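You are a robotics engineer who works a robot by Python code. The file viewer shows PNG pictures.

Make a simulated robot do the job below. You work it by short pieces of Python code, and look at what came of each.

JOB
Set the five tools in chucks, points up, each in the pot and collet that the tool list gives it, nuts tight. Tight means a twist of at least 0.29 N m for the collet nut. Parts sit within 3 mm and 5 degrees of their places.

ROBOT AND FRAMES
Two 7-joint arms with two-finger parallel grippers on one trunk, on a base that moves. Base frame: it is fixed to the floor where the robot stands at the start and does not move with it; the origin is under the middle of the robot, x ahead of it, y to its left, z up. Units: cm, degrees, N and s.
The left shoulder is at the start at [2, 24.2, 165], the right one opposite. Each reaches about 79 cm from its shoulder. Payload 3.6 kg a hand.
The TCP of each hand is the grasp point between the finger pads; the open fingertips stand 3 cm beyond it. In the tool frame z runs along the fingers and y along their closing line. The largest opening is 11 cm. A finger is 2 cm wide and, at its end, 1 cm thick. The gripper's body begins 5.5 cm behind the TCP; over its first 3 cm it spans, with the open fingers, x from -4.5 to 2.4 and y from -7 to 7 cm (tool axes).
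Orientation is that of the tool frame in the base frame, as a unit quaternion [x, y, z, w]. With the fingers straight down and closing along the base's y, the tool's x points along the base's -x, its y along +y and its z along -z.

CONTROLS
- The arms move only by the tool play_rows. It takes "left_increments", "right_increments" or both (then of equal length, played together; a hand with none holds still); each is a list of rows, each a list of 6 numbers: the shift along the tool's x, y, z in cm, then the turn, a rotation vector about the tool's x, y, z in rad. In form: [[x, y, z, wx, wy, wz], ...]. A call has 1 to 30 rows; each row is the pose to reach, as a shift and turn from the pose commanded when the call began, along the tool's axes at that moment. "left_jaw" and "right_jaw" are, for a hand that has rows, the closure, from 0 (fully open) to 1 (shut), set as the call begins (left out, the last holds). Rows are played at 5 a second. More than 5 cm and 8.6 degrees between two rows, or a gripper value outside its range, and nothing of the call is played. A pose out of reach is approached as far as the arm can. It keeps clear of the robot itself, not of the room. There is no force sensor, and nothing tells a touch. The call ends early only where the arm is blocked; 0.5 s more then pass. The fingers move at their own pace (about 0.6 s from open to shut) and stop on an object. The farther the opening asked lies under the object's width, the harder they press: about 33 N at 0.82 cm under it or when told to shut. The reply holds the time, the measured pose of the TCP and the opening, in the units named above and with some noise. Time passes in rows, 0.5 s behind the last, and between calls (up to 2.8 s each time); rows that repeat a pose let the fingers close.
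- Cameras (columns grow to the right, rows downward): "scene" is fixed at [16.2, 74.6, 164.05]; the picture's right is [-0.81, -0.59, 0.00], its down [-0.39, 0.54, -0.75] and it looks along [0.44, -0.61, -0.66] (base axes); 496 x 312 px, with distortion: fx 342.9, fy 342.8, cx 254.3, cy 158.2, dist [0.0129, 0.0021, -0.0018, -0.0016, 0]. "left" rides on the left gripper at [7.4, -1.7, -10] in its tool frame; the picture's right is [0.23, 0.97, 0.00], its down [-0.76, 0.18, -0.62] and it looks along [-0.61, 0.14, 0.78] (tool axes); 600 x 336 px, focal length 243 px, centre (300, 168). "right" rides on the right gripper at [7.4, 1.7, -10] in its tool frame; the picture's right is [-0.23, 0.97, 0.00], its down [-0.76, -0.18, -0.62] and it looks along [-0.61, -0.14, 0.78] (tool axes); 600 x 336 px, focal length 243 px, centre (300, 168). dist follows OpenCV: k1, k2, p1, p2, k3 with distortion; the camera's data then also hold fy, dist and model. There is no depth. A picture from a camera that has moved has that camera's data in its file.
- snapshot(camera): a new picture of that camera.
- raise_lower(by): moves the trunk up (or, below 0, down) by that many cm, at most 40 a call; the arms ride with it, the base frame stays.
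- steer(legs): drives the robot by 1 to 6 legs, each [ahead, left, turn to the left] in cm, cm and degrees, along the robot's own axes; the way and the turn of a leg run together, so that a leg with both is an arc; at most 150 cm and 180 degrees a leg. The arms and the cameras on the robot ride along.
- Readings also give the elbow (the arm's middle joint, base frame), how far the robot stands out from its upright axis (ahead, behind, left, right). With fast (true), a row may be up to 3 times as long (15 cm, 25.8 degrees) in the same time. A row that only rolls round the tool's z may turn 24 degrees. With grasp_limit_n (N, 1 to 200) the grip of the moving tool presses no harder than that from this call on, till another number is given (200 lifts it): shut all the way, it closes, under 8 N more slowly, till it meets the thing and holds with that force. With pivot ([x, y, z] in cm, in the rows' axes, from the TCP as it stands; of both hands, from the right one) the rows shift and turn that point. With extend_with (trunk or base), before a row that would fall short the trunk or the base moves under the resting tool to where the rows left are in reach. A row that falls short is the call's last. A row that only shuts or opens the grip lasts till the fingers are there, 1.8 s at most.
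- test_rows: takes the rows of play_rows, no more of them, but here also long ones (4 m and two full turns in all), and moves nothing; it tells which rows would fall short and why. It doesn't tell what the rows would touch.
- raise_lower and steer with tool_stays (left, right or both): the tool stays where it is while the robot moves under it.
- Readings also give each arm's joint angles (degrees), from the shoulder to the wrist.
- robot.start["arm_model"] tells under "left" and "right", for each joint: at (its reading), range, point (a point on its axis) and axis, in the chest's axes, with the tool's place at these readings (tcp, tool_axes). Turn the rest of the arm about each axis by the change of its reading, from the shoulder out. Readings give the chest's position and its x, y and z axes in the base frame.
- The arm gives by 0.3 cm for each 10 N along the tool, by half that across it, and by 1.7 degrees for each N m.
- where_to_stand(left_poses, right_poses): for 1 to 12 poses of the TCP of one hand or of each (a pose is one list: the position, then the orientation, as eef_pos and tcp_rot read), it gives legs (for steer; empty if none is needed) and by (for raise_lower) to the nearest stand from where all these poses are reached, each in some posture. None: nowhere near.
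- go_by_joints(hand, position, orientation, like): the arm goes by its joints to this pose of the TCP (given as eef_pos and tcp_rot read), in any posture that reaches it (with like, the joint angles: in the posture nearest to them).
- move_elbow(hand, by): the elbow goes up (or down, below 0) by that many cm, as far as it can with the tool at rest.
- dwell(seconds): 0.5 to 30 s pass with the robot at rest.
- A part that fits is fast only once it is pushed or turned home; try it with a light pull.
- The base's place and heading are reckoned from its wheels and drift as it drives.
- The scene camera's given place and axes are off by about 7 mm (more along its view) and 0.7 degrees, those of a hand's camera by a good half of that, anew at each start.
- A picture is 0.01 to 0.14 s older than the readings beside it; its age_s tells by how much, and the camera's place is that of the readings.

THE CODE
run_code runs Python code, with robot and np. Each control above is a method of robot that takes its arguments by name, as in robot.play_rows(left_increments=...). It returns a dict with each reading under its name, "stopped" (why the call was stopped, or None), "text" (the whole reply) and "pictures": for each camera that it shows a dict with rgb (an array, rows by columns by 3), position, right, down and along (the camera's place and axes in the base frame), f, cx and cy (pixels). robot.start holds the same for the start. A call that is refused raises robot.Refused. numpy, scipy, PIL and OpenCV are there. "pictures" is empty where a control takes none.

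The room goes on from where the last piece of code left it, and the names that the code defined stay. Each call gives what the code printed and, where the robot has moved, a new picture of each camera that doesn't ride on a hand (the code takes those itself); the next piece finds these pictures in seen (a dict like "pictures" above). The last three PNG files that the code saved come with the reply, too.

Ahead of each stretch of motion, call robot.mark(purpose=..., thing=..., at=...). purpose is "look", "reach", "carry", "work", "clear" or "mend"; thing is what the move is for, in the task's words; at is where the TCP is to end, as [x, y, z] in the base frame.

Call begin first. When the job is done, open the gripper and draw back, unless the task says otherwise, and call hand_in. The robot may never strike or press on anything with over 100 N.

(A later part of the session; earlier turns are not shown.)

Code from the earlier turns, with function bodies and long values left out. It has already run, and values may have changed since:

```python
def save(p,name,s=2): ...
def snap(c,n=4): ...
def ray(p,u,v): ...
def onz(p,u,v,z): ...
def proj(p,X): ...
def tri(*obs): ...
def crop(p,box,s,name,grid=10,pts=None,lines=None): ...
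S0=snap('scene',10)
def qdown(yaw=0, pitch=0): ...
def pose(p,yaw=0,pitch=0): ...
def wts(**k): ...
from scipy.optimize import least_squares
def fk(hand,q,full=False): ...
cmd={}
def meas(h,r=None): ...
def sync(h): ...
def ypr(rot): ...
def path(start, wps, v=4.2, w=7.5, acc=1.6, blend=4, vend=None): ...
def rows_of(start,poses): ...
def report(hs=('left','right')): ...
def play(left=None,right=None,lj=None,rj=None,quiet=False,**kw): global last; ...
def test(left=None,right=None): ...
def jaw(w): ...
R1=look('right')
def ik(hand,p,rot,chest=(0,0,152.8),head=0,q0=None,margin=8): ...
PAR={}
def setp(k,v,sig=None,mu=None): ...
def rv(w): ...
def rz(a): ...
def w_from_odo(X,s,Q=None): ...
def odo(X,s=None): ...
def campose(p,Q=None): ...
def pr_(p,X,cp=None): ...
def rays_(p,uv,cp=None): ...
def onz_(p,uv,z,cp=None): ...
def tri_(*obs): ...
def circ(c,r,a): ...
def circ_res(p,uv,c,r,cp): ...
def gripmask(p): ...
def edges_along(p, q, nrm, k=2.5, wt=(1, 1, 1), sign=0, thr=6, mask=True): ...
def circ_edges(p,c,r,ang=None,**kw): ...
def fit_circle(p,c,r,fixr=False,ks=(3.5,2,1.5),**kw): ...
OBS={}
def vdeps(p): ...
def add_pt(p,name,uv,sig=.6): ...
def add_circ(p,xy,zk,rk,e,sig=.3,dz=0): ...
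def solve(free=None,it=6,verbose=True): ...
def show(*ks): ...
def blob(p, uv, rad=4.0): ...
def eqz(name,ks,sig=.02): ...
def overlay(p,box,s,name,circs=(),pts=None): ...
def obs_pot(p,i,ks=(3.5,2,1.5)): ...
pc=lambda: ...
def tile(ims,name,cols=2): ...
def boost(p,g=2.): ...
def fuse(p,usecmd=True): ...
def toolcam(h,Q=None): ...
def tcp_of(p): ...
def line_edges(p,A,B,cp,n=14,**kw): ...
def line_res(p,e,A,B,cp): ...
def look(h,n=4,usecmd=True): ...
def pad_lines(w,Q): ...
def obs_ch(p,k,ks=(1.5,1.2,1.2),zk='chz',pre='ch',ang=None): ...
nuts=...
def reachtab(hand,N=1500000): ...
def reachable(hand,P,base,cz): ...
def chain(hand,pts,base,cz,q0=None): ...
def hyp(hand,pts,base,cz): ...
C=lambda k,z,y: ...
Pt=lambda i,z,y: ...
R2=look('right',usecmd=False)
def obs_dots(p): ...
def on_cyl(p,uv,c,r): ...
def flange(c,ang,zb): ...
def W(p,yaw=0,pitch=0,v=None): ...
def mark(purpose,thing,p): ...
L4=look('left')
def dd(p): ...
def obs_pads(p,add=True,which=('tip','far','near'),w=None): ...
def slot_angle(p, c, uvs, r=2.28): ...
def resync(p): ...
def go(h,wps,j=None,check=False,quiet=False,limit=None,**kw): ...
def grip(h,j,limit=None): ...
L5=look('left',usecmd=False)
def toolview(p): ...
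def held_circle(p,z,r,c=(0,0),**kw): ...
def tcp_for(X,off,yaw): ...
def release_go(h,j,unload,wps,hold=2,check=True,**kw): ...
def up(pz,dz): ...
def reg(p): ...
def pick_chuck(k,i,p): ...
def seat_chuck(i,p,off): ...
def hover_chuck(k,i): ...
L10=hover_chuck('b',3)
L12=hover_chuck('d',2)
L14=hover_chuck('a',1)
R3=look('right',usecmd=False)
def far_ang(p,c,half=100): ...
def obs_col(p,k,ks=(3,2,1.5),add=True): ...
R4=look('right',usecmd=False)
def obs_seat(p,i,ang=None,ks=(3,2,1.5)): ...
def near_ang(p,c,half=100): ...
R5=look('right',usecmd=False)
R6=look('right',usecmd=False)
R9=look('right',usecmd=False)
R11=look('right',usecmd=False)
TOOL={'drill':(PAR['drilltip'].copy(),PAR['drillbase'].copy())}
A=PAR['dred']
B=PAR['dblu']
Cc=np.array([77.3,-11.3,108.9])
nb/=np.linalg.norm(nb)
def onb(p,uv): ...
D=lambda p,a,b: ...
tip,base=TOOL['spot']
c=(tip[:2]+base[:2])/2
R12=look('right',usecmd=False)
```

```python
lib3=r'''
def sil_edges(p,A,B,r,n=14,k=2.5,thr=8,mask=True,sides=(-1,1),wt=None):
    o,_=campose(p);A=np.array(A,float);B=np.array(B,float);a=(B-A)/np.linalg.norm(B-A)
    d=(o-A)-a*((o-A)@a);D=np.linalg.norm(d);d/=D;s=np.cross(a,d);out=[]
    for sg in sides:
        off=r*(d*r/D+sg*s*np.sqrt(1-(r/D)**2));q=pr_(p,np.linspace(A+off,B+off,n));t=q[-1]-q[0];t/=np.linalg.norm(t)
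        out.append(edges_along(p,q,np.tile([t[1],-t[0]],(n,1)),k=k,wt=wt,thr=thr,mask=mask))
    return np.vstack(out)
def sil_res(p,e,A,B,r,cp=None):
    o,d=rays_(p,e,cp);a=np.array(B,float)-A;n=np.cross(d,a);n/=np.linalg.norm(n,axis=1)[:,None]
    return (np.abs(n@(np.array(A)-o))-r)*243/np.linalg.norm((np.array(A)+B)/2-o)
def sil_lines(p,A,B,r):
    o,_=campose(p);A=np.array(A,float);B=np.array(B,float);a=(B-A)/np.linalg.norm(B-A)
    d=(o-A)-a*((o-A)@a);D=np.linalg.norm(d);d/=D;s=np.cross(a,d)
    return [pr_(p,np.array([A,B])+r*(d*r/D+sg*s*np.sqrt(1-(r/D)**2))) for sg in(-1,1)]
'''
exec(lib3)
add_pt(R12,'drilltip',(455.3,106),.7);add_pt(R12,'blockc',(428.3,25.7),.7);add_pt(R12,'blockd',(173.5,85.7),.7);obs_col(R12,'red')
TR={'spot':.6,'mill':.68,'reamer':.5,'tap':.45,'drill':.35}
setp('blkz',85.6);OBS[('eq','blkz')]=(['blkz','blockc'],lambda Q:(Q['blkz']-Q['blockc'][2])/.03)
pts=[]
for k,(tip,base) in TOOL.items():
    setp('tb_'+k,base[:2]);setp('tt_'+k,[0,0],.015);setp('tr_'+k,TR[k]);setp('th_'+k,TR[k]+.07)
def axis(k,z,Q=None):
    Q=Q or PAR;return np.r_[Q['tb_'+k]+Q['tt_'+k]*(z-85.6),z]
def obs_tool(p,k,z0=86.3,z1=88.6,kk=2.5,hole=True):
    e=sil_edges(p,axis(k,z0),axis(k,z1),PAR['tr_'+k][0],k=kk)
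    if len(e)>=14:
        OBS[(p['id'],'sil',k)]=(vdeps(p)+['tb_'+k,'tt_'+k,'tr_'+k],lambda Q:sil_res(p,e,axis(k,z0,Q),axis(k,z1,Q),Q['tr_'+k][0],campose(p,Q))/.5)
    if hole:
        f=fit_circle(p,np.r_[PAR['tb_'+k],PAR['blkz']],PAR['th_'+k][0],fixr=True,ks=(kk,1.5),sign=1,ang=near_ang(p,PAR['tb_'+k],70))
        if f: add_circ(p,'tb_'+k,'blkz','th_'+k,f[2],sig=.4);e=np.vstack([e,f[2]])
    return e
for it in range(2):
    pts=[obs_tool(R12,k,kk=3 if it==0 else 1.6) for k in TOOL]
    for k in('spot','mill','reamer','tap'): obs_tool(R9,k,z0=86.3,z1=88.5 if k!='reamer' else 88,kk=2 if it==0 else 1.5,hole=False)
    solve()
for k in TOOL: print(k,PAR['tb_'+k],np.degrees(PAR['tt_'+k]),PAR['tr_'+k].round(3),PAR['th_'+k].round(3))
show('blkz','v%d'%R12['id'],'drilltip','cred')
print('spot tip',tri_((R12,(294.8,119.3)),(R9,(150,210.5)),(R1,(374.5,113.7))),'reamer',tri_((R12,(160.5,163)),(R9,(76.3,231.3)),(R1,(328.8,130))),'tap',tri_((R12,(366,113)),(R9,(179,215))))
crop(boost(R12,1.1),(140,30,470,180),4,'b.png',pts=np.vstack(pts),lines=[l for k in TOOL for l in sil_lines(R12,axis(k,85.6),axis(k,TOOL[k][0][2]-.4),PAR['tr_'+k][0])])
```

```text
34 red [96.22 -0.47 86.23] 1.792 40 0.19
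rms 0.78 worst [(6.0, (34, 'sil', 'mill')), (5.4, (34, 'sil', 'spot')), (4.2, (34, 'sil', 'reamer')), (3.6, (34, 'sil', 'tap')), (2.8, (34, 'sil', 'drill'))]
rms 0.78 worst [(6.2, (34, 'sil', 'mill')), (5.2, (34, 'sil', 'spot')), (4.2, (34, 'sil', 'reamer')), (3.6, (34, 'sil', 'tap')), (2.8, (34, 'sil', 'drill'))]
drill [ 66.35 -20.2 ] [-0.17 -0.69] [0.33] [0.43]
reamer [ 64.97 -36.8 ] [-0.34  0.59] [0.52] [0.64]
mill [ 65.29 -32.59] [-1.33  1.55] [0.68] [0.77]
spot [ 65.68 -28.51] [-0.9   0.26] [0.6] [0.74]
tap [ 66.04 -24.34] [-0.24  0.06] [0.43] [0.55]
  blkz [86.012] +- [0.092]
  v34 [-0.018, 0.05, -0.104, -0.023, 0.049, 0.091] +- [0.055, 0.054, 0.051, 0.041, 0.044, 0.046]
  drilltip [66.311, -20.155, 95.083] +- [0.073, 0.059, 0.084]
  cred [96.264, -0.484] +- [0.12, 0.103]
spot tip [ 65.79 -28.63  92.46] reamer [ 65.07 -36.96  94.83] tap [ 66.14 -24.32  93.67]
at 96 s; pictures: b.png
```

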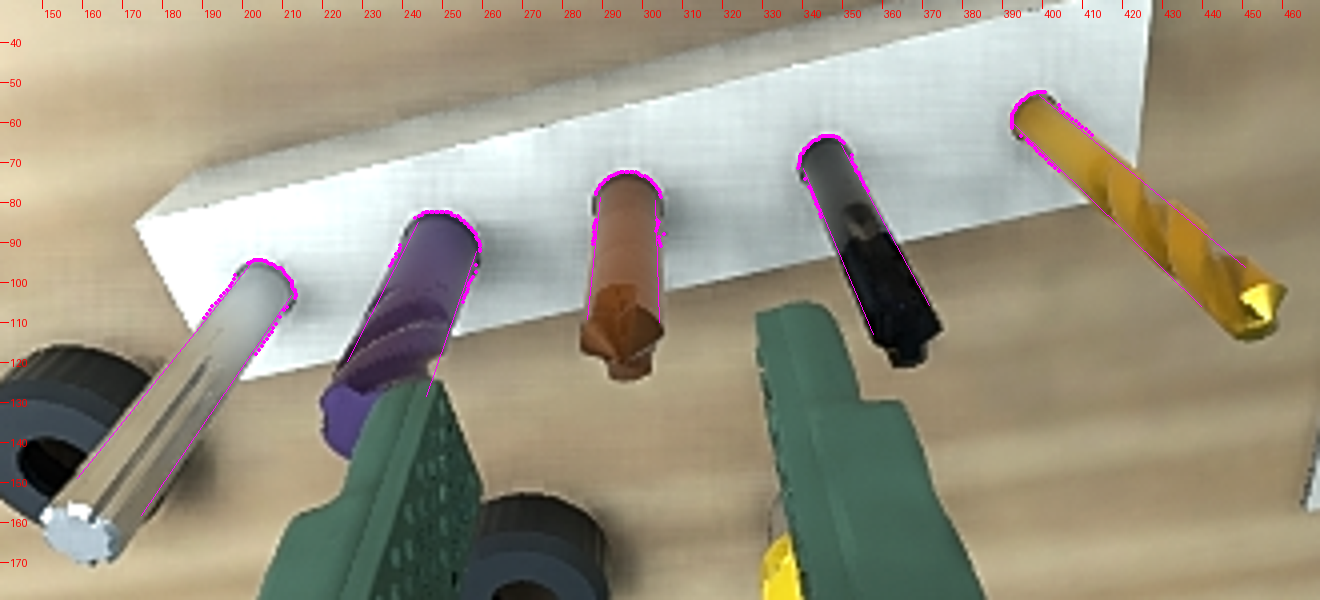

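```python
def obs_tool(p,k,z0=86.5,z1=88.8,kk=2.5,hole=True):
    e=sil_edges(p,axis(k,z0),axis(k,z1),PAR['tr_'+k][0],k=kk)
    if len(e)>=14:
        OBS[(p['id'],'sil',k)]=(vdeps(p)+['tb_'+k,'tt_'+k,'tr_'+k],lambda Q,e=e:sil_res(p,e,axis(k,z0,Q),axis(k,z1,Q),Q['tr_'+k][0],campose(p,Q))/.5)
    if hole:
        f=fit_circle(p,np.r_[PAR['tb_'+k],PAR['blkz']],PAR['th_'+k][0],fixr=True,ks=(kk,1.5),sign=1,ang=near_ang(p,PAR['tb_'+k],70))
        if f: add_circ(p,'tb_'+k,'blkz','th_'+k,f[2],sig=.4);return np.vstack([e,f[2]])
    return e
for it in range(2):
    pts=[obs_tool(R12,k,kk=2 if it==0 else 1.6) for k in TOOL]
    for k in('spot','mill','reamer','tap'): obs_tool(R9,k,z0=86.3,z1=88.5 if k!='reamer' else 88,kk=2 if it==0 else 1.5,hole=False)
    solve()
for k in TOOL: print(k,PAR['tb_'+k],np.degrees(PAR['tt_'+k]),np.round(PAR['tr_'+k][0],3),np.round(PAR['th_'+k][0],3),axis(k,92))
show('blkz','v%d'%R12['id'],'drilltip','cred','colz')
print('spot tip',tri_((R12,(294.8,119.3)),(R9,(150,210.5)),(R1,(374.5,113.7))),'reamer',tri_((R12,(160.5,163)),(R9,(76.3,231.3)),(R1,(328.8,130))),'tap',tri_((R12,(366,113)),(R9,(179,215))))
crop(boost(R12,1.1),(140,30,470,180),4,'b.png',pts=np.vstack(pts),lines=[l for k in TOOL for l in sil_lines(R12,axis(k,85.6),axis(k,TOOL[k][0][2]-.4),PAR['tr_'+k][0])])
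```

```text
rms 0.3 worst [(1.1, (34, 'sil', 'spot')), (1.0, (1, 'blockd')), (0.8, (-2, 'blutop')), (0.7, (3, 'blutop')), (0.6, (-1, 'drillbase'))]
rms 0.29 worst [(1.0, (1, 'blockd')), (0.8, (-2, 'blutop')), (0.7, (3, 'blutop')), (0.6, (-1, 'drillbase')), (0.6, (0, 'drillbase'))]
drill [ 66.5  -20.17] [ 0.17 -0.23] 0.389 0.482 [ 66.52 -20.2   92.  ]
reamer [ 65.12 -36.99] [-0.1  -0.07] 0.598 0.692 [ 65.11 -37.    92.  ]
mill [ 65.45 -32.77] [-0.07  0.03] 0.783 0.848 [ 65.44 -32.77  92.  ]
spot [ 65.8 -28.6] [0.02 0.45] 0.662 0.764 [ 65.8  -28.55  92.  ]
tap [ 66.14 -24.38] [ 0.11 -0.09] 0.469 0.557 [ 66.16 -24.39  92.  ]
  blkz [85.563] +- [0.092]
  v34 [0.004, -0.003, -0.061, 0.003, -0.013, -0.004] +- [0.055, 0.054, 0.051, 0.041, 0.044, 0.046]
  drilltip [66.357, -20.2, 94.796] +- [0.073, 0.058, 0.085]
  cred [96.289, -0.492] +- [0.12, 0.103]
  colz [86.217] +- [0.086]
spot tip [ 65.83 -28.65  92.25] reamer [ 65.1  -36.97  94.62] tap [ 66.21 -24.37  93.41]
at 96 s; pictures: b.png
```

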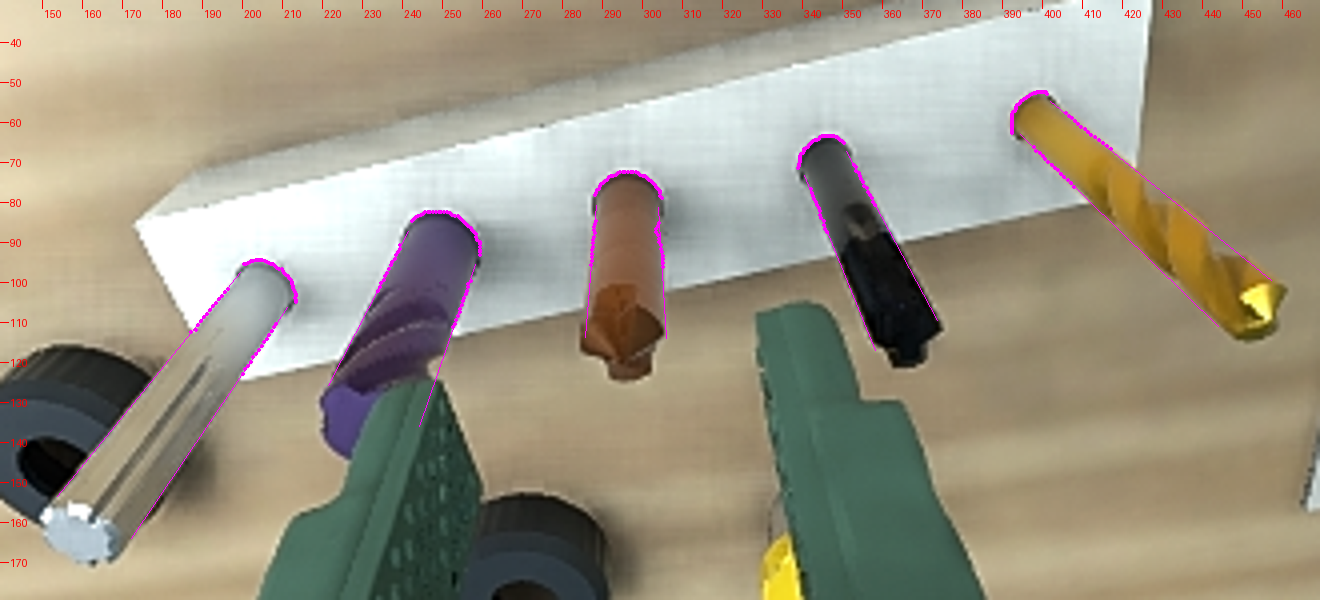

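```python
resync(R12);c=np.array([65.82,-28.63])
pp=[cmd['right']]+path(cmd['right'],[W([*c,91.8],-4.6,v=1.6)],acc=.6)
play(right=pp,rj=jaw(2.4))
R13=look('right',usecmd=False);dd(R13)
obs_tool(R13,'spot');obs_tool(R13,'drill');obs_tool(R13,'reamer');solve()
P,Rm=tcp_of(R13);rel=rz(4.6)@(axis('spot',90)-P);print('tool rel. to hand',rel)
crop(boost(R13,1.1),(220,50,370,200),7,'a.png',lines=sil_lines(R13,axis('spot',85.6),axis('spot',91.7),.66))
if abs(rel[1])<.15 and abs(rel[0])<.25:
    grip('right',jaw(.75),limit=22)
    R14=look('right',usecmd=False)
    crop(boost(R14,1.1),(220,50,370,200),7,'b.png',lines=sil_lines(R14,axis('spot',85.6),axis('spot',91.7),.66))
```

```text
t 98.2 rows 7
right pos [ 65.76 -28.59  91.84] ypr [-4.47 -0.12  0.11] err [0.05 0.08 0.04] rerr [0.12 0.11 0.07] w 2.37 q [ 29  27 -48  71  67 -90  60] elbow [ 41 -40 120]
35 right cam [ 0.06 -0.05  0.32] [ 0.02  0.16 -0.03] read [0.05 0.08 0.04] [0.12 0.11 0.07]
rms 0.3 worst [(1.0, (1, 'blockd')), (0.9, (35, 'sil', 'spot')), (0.8, (-2, 'blutop')), (0.7, (3, 'blutop')), (0.7, (34, 'sil', 'spot'))]
tool rel. to hand [-0.12  0.06 -1.96]
t 99.2 rows 1
right pos [ 65.78 -28.58  91.83] ypr [-4.47 -0.12  0.11] err [0.07 0.09 0.03] rerr [0.12 0.11 0.07] w 1.35 q [ 29  27 -48  70  67 -90  60] elbow [ 41 -40 120]
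at 99 s; pictures: scene, a.png, b.png
```

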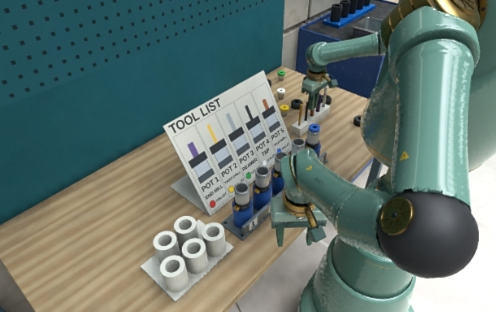

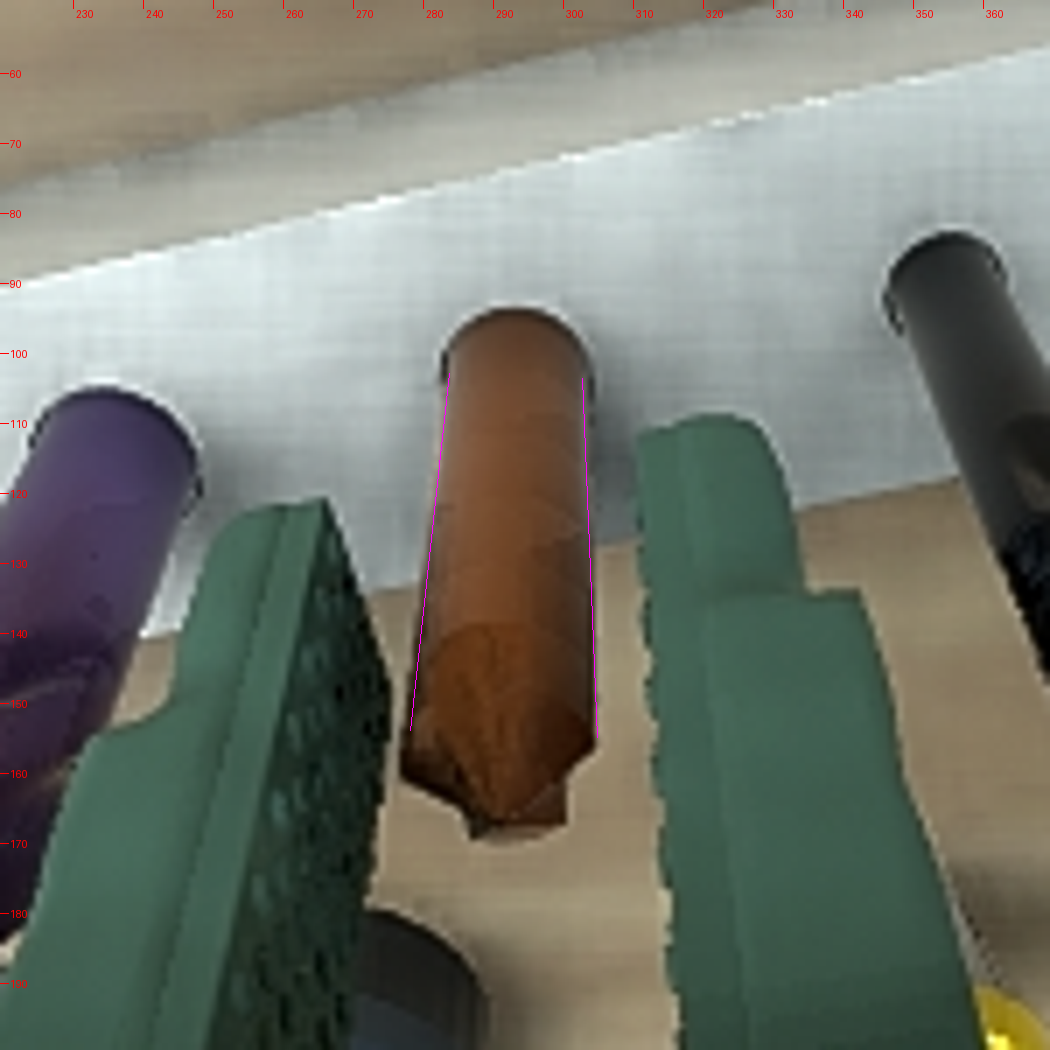

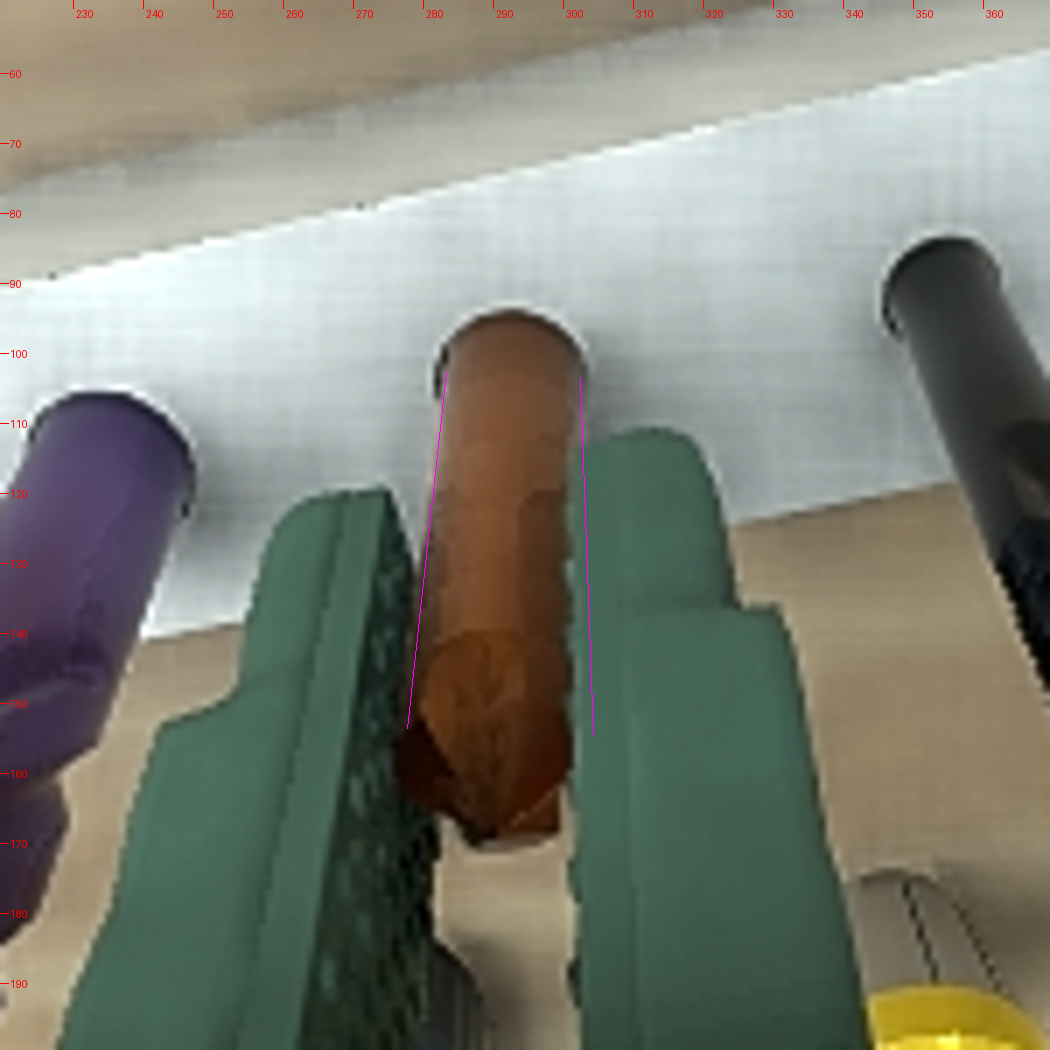

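```python
obs_tool(R14,'drill');obs_tool(R14,'reamer');obs_tool(R14,'tap');solve()
P,Rm=tcp_of(R14);F=np.diag([-1.,1,-1])
print('bottom in hand by pick geometry',F@Rm.inv().apply(np.r_[PAR['tb_spot'],82.7]-P),P)
s=PAR['s_5'];mark('carry','spot drill',W([*s,101.5])[0])
go('right',[W([*c,99],-4.6,v=2.2),W([58,-23,108],-3),W([*s,110.5],0),W([*s,108.2],0,v=1.3)],blend=[2.8,4,1.1],check=True)
R15=look('right',usecmd=False);dd(R15)
S3=snap('scene');S3['hand']='scene';S3['id']=-4;reg(S3)
crop(boost(R15,1.3),(250,50,340,175),9,'a.png');crop(S3,(290,70,345,150),12,'b.png',5)
```

```text
rms 0.3 worst [(1.0, (1, 'blockd')), (0.9, (35, 'sil', 'spot')), (0.8, (-2, 'blutop')), (0.7, (3, 'blutop')), (0.7, (34, 'sil', 'spot'))]
bottom in hand by pick geometry [-0.08 -0.01 -9.21] [ 65.89 -28.58  91.91]
t 102.4 rows 14
right pos [ 53.89  -7.03 108.32] ypr [ 0.    0.11 -0.23] err [0.   0.2  0.12] rerr [-0.23 -0.11 -0.06] w 1.35 q [  40   16  -69  110   94 -136  128] elbow [ 46 -34 121]
37 right cam [-0.13  0.24  0.21] [-0.17  0.05 -0.04] read [0.   0.2  0.12] [-0.23 -0.11 -0.06]
at 102 s; pictures: scene, a.png, b.png
```

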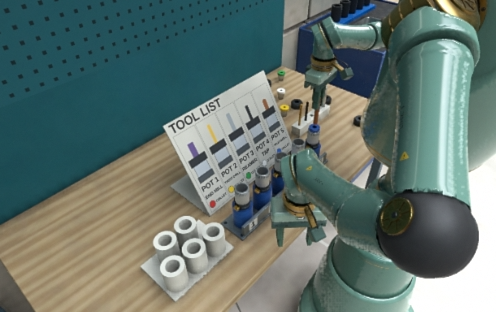

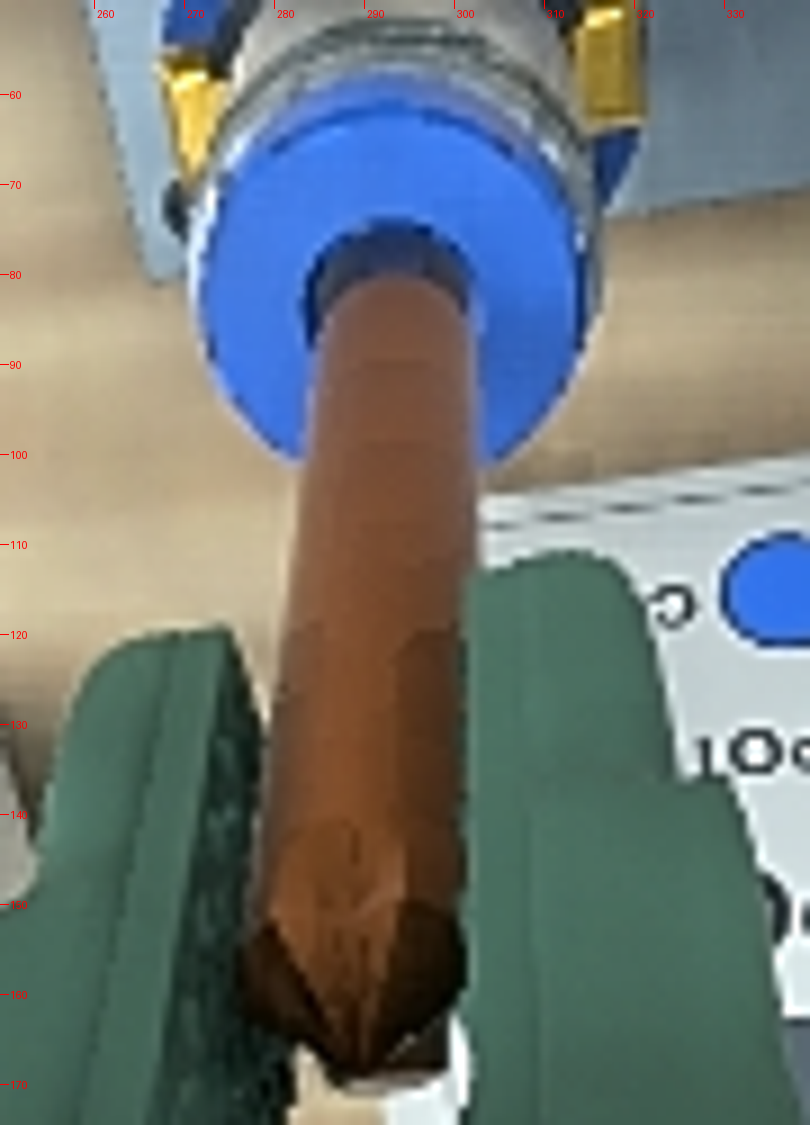

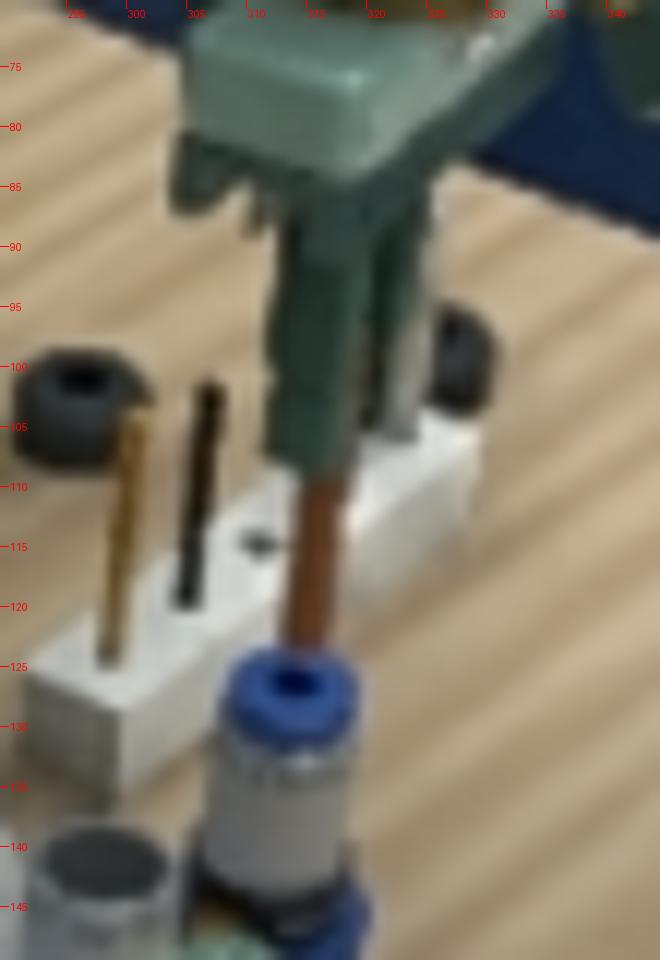

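```python
lib4=r'''
def held_tool(p,r,zb,z0=-3.6,x0=(-.08,0),verbose=True):
    q=toolview(p);x=np.array([x0[0],x0[1],0,0.])   # x,y at the bottom, tilts
    ax=lambda x,z:np.array([x[0]+x[2]*(z-zb),x[1]+x[3]*(z-zb),z])
    for k in(3,1.8,1.5):
        e=sil_edges(q,ax(x,zb+.5),ax(x,z0),r,n=24,k=k,mask=False,thr=6)
        b=circ_edges(q,ax(x,zb),r,ang=180+np.arange(-55,56,5),k=k+(1.5 if k==3 else 0),wt=None,thr=6,mask=False)
        cp=campose(q)
        f=lambda v:np.r_[sil_res(q,e,ax(v,zb),ax(v,z0),v[4],cp),circ_res(q,b,ax(v,zb),v[4],cp),v[2]/.015*.3,ax(v,-1)[1]/.02*.3,(v[4]-r)/.03*.3]
        s=least_squares(f,np.r_[x,r],loss='soft_l1',f_scale=.25);x=s.x[:4]
    if verbose: print('held tool bottom',ax(x,zb).round(3),'tilt',np.degrees(x[2:]),'r',round(s.x[4],3),'n',len(e),len(b),'rms',round(np.sqrt(np.mean(s.fun**2)),2))
    return ax(x,zb),x[2:],np.vstack([e,b])
def bore_in_view(p,c,z,rb,wt=None):
    f=fit_circle(p,[*c,z],rb,ang=near_ang(p,c,75),wt=wt,ks=(3,1.8,1.5),mask=False,thr=6)
    return f
'''
exec(lib4)
obs_seat(R15,4);obs_seat(R15,3);obs_dots(R15);solve()
for zb in(-9.5,-9.2,-8.9): hb=held_tool(R15,.67,zb)
hb=held_tool(R15,.67,-9.2)
fb=bore_in_view(R15,PAR['s_5'],97.82,.79);print('bore',fb[0],fb[1],fb[3],PAR['s_5'])
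fo=fit_circle(R15,[*PAR['s_5'],97.72],1.778,wt=None,ang=np.r_[35:100:4,260:326:4],mask=False);print('outer',fo[0],fo[1],fo[3])
P,Rm=tcp_of(R15);Bw=P+Rm.apply(F@hb[0]);print('tcp',P,'bottom world',Bw)
# scene check
A=Bw+[0,0,.8];B=P+Rm.apply(F@[hb[0][0],0,-4.5])
e=sil_edges(S3,A,B,.67,n=10,k=1.5,mask=False);o,d=rays_(S3,e);n=np.cross(d,B-A);n/=np.linalg.norm(n,axis=1)[:,None];print('scene tool offs',(n@(A-o)).round(2),n[0])
print('scene bore',pr_(S3,[*PAR['s_5'],97.82]),blob(S3,(314,126.3),1.5))
crop(boost(R15,1.3),(260,55,330,125),14,'a.png',pts=np.vstack([hb[2],fb[2],fo[2]]))
```

```text
37 4 [54.66  1.46 96.83] 1.624 47 0.13
37 3 [55.33 10.02 96.83] 1.624 48 0.11
37 dred [ 0.8  -0.34]; 37 dyel [ 0.86 -0.44]; 37 dgrn [ 0.82 -0.6 ]; 37 dblu [ 0.73 -0.75]; 
rms 0.3 worst [(1.0, (1, 'blockd')), (0.9, (35, 'sil', 'spot')), (0.8, (-2, 'blutop')), (0.7, (34, 'sil', 'spot')), (0.7, (3, 'blutop'))]
held tool bottom [-0.47  0.05 -9.5 ] tilt [ 3.81 -0.26] r 0.67 n 41 23 rms 0.49
held tool bottom [-0.12  0.02 -9.2 ] tilt [-0.28 -0.1 ] r 0.658 n 44 23 rms 0.28
held tool bottom [-0.23  0.05 -8.9 ] tilt [ 0.25 -0.27] r 0.651 n 43 23 rms 0.25
held tool bottom [-0.12  0.02 -9.2 ] tilt [-0.28 -0.1 ] r 0.658 n 44 23 rms 0.28
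bore [54.01 -7.17 97.82] 0.8045280711730624 0.23744465540944695 [54.02 -7.17]
outer [54.06 -7.18 97.72] 1.7768790652505104 0.23000915901713928
tcp [ 54.02  -7.05 108.39] bottom world [53.9  -7.07 99.18]
scene tool offs [ 0.69  0.68  0.67  0.66  0.66  0.64  0.66  0.69  0.73  0.73 -0.63 -0.66
 -0.65 -0.61 -0.59 -0.57 -0.59 -0.55 -0.56 -0.62] [-0.91 -0.42 -0.  ]
scene bore [[314.05 126.74]] [314.03 126.35]
at 102 s; pictures: a.png
```

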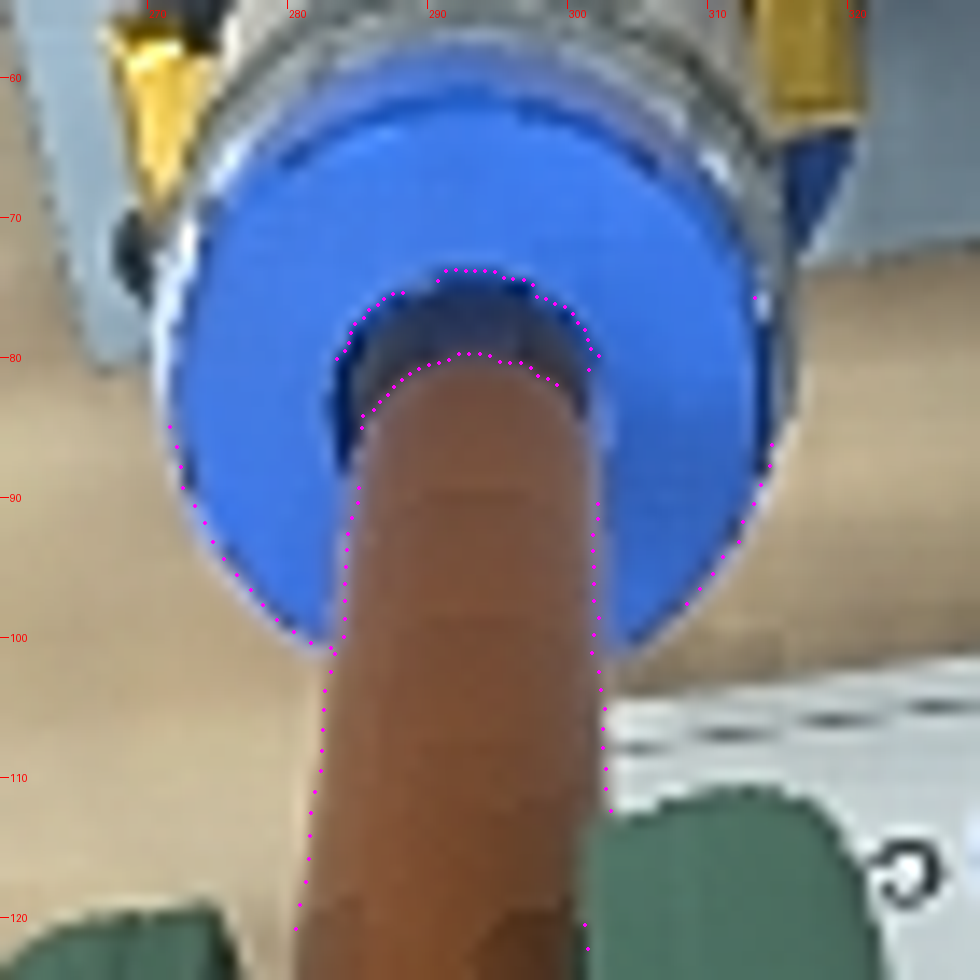

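```python
resync(R15);off=hb[0]
T=tcp_for([54.02,-7.17,97.82],off,0)
go('right',[W(T+[0,0,.6],0,v=.5),W(T+[0,0,-.45],0,v=.4)],blend=.3)
R16=look('right',usecmd=False);dd(R16)
obs_seat(R16,4);obs_seat(R16,3);obs_dots(R16);solve()
print(tcp_of(R16)[0],T)
crop(boost(R16,1.3),(250,50,340,175),9,'a.png')
```

```text
t 103.6 rows 5
right pos [ 54.05  -7.36 106.52] ypr [0.11 0.   0.34] err [ 0.04 -0.13 -0.05] rerr [0.34 0.   0.07] w 1.35 q [  36   16  -68  108   89 -132  122] elbow [ 44 -34 120]
38 right cam [-0.   -0.05  0.01] [ 0.44  0.03 -0.04] read [ 0.04 -0.13 -0.05] [0.34 0.   0.07]
38 4 [54.73  1.28 96.83] 1.624 48 0.13
38 3 [55.4   9.85 96.83] 1.624 48 0.14
38 dyel [-0.72  0.14]; 38 dgrn [-0.67  0.05]; 38 dblu [-0.48 -0.  ]; 
rms 0.3 worst [(1.1, (1, 'blockd')), (0.9, (35, 'sil', 'spot')), (0.8, (-2, 'blutop')), (0.7, (34, 'sil', 'spot')), (0.7, (3, 'blutop'))]
[ 54.15  -7.21 106.57] [ 54.14  -7.19 107.02]
at 104 s; pictures: scene, a.png
```

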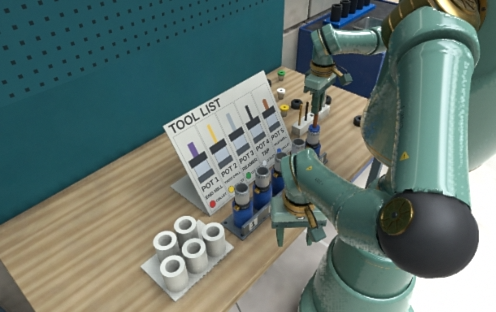

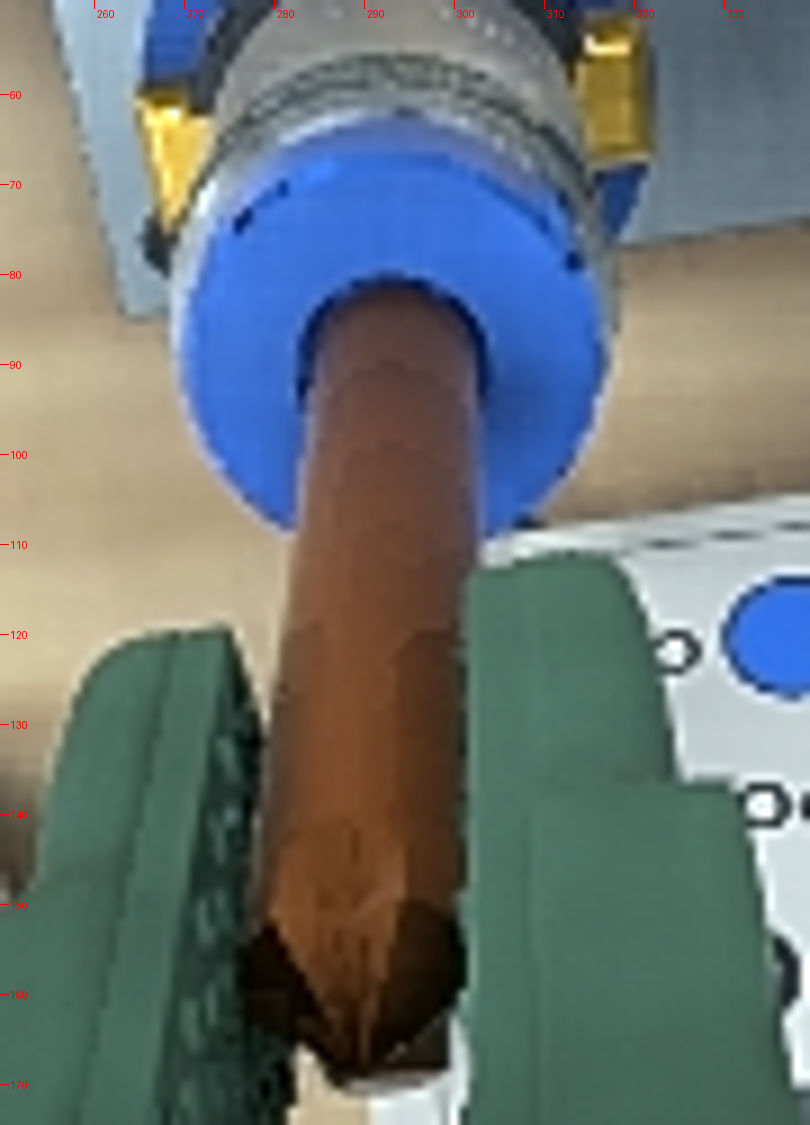

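```python
go('right',[W([T[0],T[1],102.2],0,v=1.3),W([T[0],T[1],101.05],0,v=.5)],blend=0)
R17=look('right',usecmd=False);dd(R17)
obs_seat(R17,4);obs_seat(R17,3);obs_dots(R17);solve()
print(tcp_of(R17)[0])
tile([crop(boost(p,1.3),(250,70,340,185),7,None) for p in (R16,R17)],'a.png')
```

```text
t 105.3 rows 7
right pos [ 53.95  -7.19 101.67] ypr [0.11 0.23 0.34] err [-0.05  0.05  0.62] rerr [ 0.34 -0.23  0.07] w 1.35 q [  31   15  -67  101   76 -122  111] elbow [ 42 -34 119]
39 right cam [-0.07  0.1   0.7 ] [ 0.5  -0.19  0.03] read [-0.05  0.05  0.62] [ 0.34 -0.23  0.07]
39 4 [54.72  1.42 96.83] 1.625 48 0.18
39 3 [55.41 10.01 96.83] 1.625 32 0.14
39 dyel [0.79 0.24]; 39 dgrn [0.62 0.15]; 
rms 0.3 worst [(1.1, (1, 'blockd')), (0.9, (35, 'sil', 'spot')), (0.8, (-2, 'blutop')), (0.7, (34, 'sil', 'spot')), (0.7, (3, 'blutop'))]
[ 54.1   -7.14 101.68]
at 105 s; pictures: scene, a.png
```

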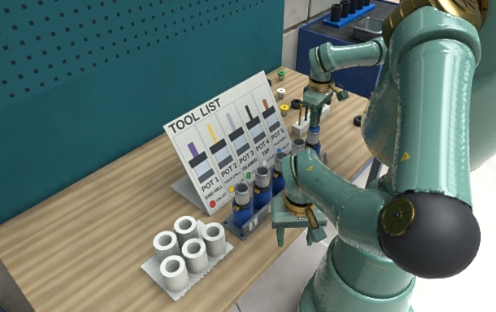

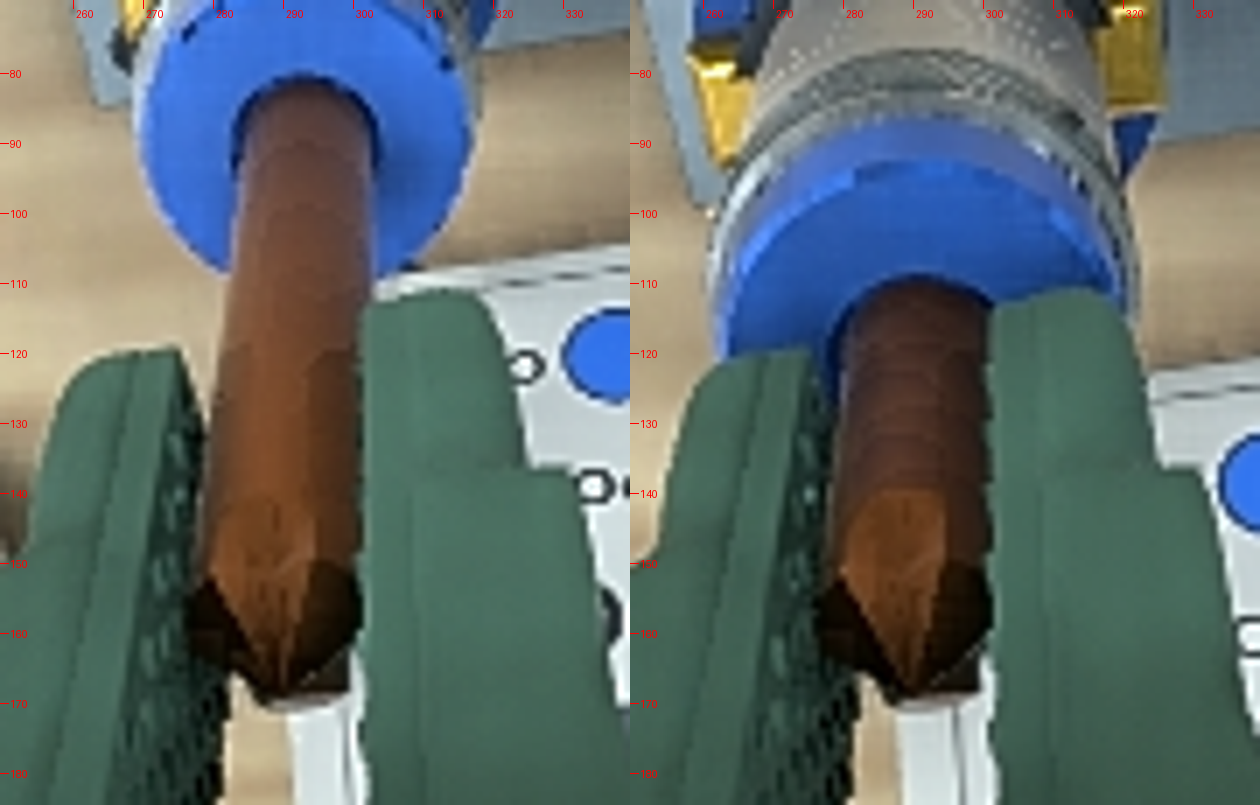

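```python
tile([crop(boost(R5,2.2),(445,0,600,95),7,None),crop(boost(R9,2.2),(0,45,70,110),10,None)],'a.png',1)
X=tri_((R1,(287.3,28.5)),(R4,(490,30)),(R5,(536.5,38)),(R9,(16.7,84)));print(X)
```

```text
[ 49.74 -39.54  84.58]
at 105 s; pictures: a.png
```

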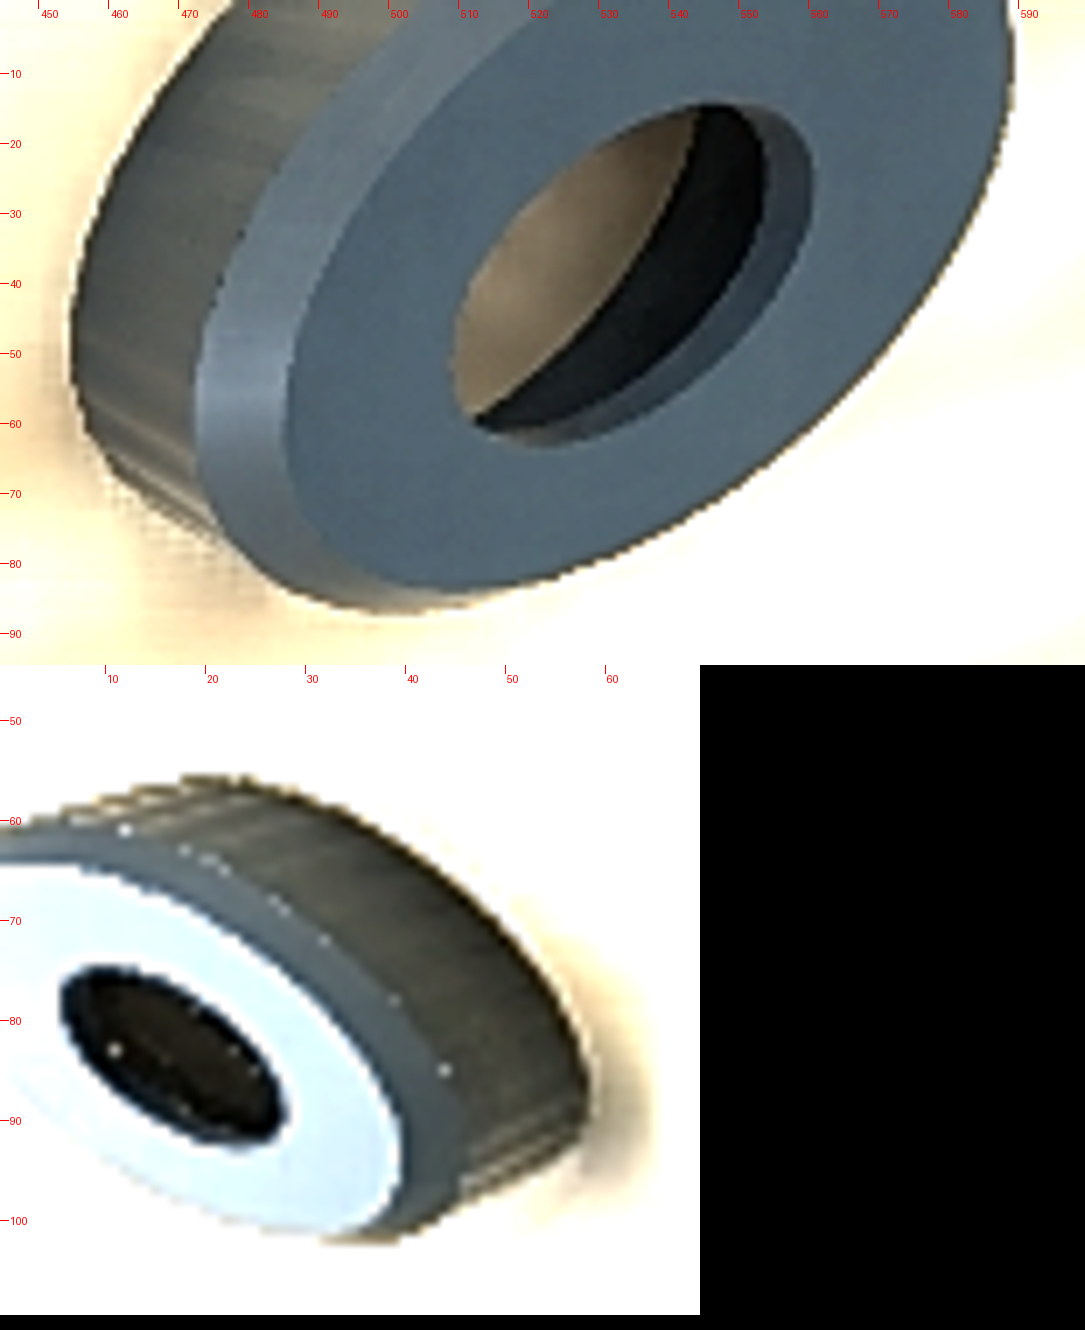

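```python
setp('nz',84.6);setp('nrh',1.1);setp('nro',2.55);setp('tabz',82.3)
for k,v in nuts.items(): setp('n'+k,v[:2])
PAR['nC']=X[:2].copy()
def obs_nut(p,k,ks=(3,2,1.5),hole=True,base=True,half=65):
    out=[np.zeros((0,2))];c=PAR['n'+k]
    if hole:
        f=fit_circle(p,np.r_[c,PAR['nz']],PAR['nrh'][0],ks=ks,wt=None,thr=4)
        if f and len(f[2])>=16 and abs(f[1]-PAR['nrh'][0])<.1: add_circ(p,'n'+k,'nz','nrh',f[2],sig=.4);out.append(f[2]);print(p['id'],k,'hole',f[0],round(f[1],3),len(f[2]),round(f[3],2),end=' | ')
    if base:
        f=fit_circle(p,np.r_[c,PAR['tabz']],PAR['nro'][0],ks=ks,sign=1,thr=10,ang=near_ang(p,c,half))
        if f and len(f[2])>=16 and abs(f[1]-PAR['nro'][0])<.2: add_circ(p,'n'+k,'tabz','nro',f[2],sig=.4);out.append(f[2]);print(p['id'],k,'base',f[0],round(f[1],3),len(f[2]),round(f[3],2),end='')
    print();return np.vstack(out)
for it in range(2):
    E={p['id']:obs_nut(p,'C',ks=(4,2,1.5) if it==0 else (2,1.5)) for p in (R1,R4,R5,R9)}
    solve()
show('nC','nz','nrh','nro','tabz')
for p,l in ((R1,'DAB'),(R2,'ABE'),(R3,'ABE'),(R12,'A'),(R9,'A'),(R6,'D')):
    for k in l: obs_nut(p,k)
solve();show('nz','nrh','nro','tabz',*['n'+k for k in 'ABCDE'])
c=PAR['nC'];z=PAR['nz'][0];ro=PAR['nro'][0]
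overlay(boost(R5,2.2),(445,0,600,95),8,'a.png',[([*c,z],PAR['nrh'][0]),([*c,z-.3],PAR['nrh'][0]),([*c,z],ro-.3),([*c,z-.4],ro),([*c,PAR['tabz'][0]],ro),([*c,PAR['tabz'][0]],2.1)],E[R5['id']])
```

```text
3 C hole [ 49.74 -39.59  84.6 ] 1.087 47 0.19 | 3 C base [ 49.69 -39.57  82.3 ] 2.443 32 0.2
26 C hole [ 49.76 -39.65  84.6 ] 1.091 41 0.14 | 26 C base [ 49.7  -39.72  82.3 ] 2.483 21 0.14
27 C hole [ 49.8  -39.61  84.6 ] 1.086 44 0.15 | 27 C base [ 49.72 -39.7   82.3 ] 2.468 22 0.14
31 C hole [ 49.67 -39.42  84.6 ] 1.063 48 0.1 | 31 C base [ 49.69 -39.32  82.3 ] 2.539 33 0.12
rms 0.3 worst [(1.1, (1, 'blockd')), (0.9, (35, 'sil', 'spot')), (0.8, (-2, 'blutop')), (0.7, (34, 'sil', 'spot')), (0.6, (3, 'blutop'))]
3 C hole [ 49.76 -39.59  84.53] 1.089 47 0.19 | 3 C base [ 49.73 -39.59  82.07] 2.459 33 0.21
26 C hole [ 49.77 -39.61  84.53] 1.094 41 0.14 | 26 C base [ 49.77 -39.63  82.07] 2.489 21 0.16
27 C hole [ 49.77 -39.61  84.53] 1.088 45 0.16 | 27 C base [ 49.76 -39.62  82.07] 2.494 22 0.15
31 C hole [ 49.75 -39.6   84.53] 1.068 48 0.1 | 31 C base [ 49.78 -39.67  82.07] 2.559 33 0.12
rms 0.3 worst [(1.1, (1, 'blockd')), (0.9, (35, 'sil', 'spot')), (0.8, (-2, 'blutop')), (0.7, (34, 'sil', 'spot')), (0.6, (3, 'blutop'))]
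  nC [49.767, -39.606] +- [0.059, 0.047]
  nz [84.533] +- [0.065]
  nrh [1.09] +- [0.005]
  nro [2.509] +- [0.016]
  tabz [82.069] +- [0.071]
3 D hole [ 68.35 -45.49  84.53] 1.079 41 0.21 | 3 D base [ 68.34 -45.47  82.07] 2.473 33 0.14
3 A base [ 76.66 -35.28  82.07] 2.494 33 0.13
3 B hole [ 97.66 -41.87  84.53] 1.065 30 0.35 | 3 B base [ 97.59 -41.91  82.07] 2.574 33 0.1
6 A hole [ 76.63 -35.29  84.53] 1.055 48 0.2 | 6 A base [ 76.62 -35.28  82.07] 2.436 30 0.14
6 B base [ 97.47 -41.84  82.07] 2.512 33 0.11
6 E base [ 90.72 -20.11  82.07] 2.516 33 0.11
25 A hole [ 76.62 -35.3   84.53] 1.04 43 0.13 | 25 A base [ 76.62 -35.27  82.07] 2.462 33 0.23
25 B base [ 97.44 -41.87  82.07] 2.486 33 0.13
25 E base [ 90.66 -20.18  82.07] 2.448 33 0.13
34 A hole [ 76.69 -35.29  84.53] 1.068 45 0.19 | 34 A base [ 76.71 -35.31  82.07] 2.525 28 0.15
31 A hole [ 76.7  -35.31  84.53] 1.042 46 0.16 | 31 A base [ 76.68 -35.28  82.07] 2.485 27 0.14
28 D hole [ 68.51 -45.45  84.53] 1.08 34 0.13 | 28 D base [ 68.47 -45.46  82.07] 2.506 29 0.13
rms 0.29 worst [(1.1, (1, 'blockd')), (0.9, (35, 'sil', 'spot')), (0.7, (-2, 'blutop')), (0.7, (34, 'sil', 'spot')), (0.6, (-1, 'drillbase'))]
  nz [84.561] +- [0.061]
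  nrh [1.082] +- [0.004]
  nro [2.489] +- [0.012]
  tabz [82.071] +- [0.065]
  nA [76.649, -35.288] +- [0.067, 0.048]
  nB [97.465, -41.876] +- [0.095, 0.064]
  nC [49.742, -39.603] +- [0.057, 0.046]
  nD [68.342, -45.473] +- [0.069, 0.053]
  nE [90.703, -20.145] +- [0.08, 0.064]
at 105 s; pictures: a.png
```

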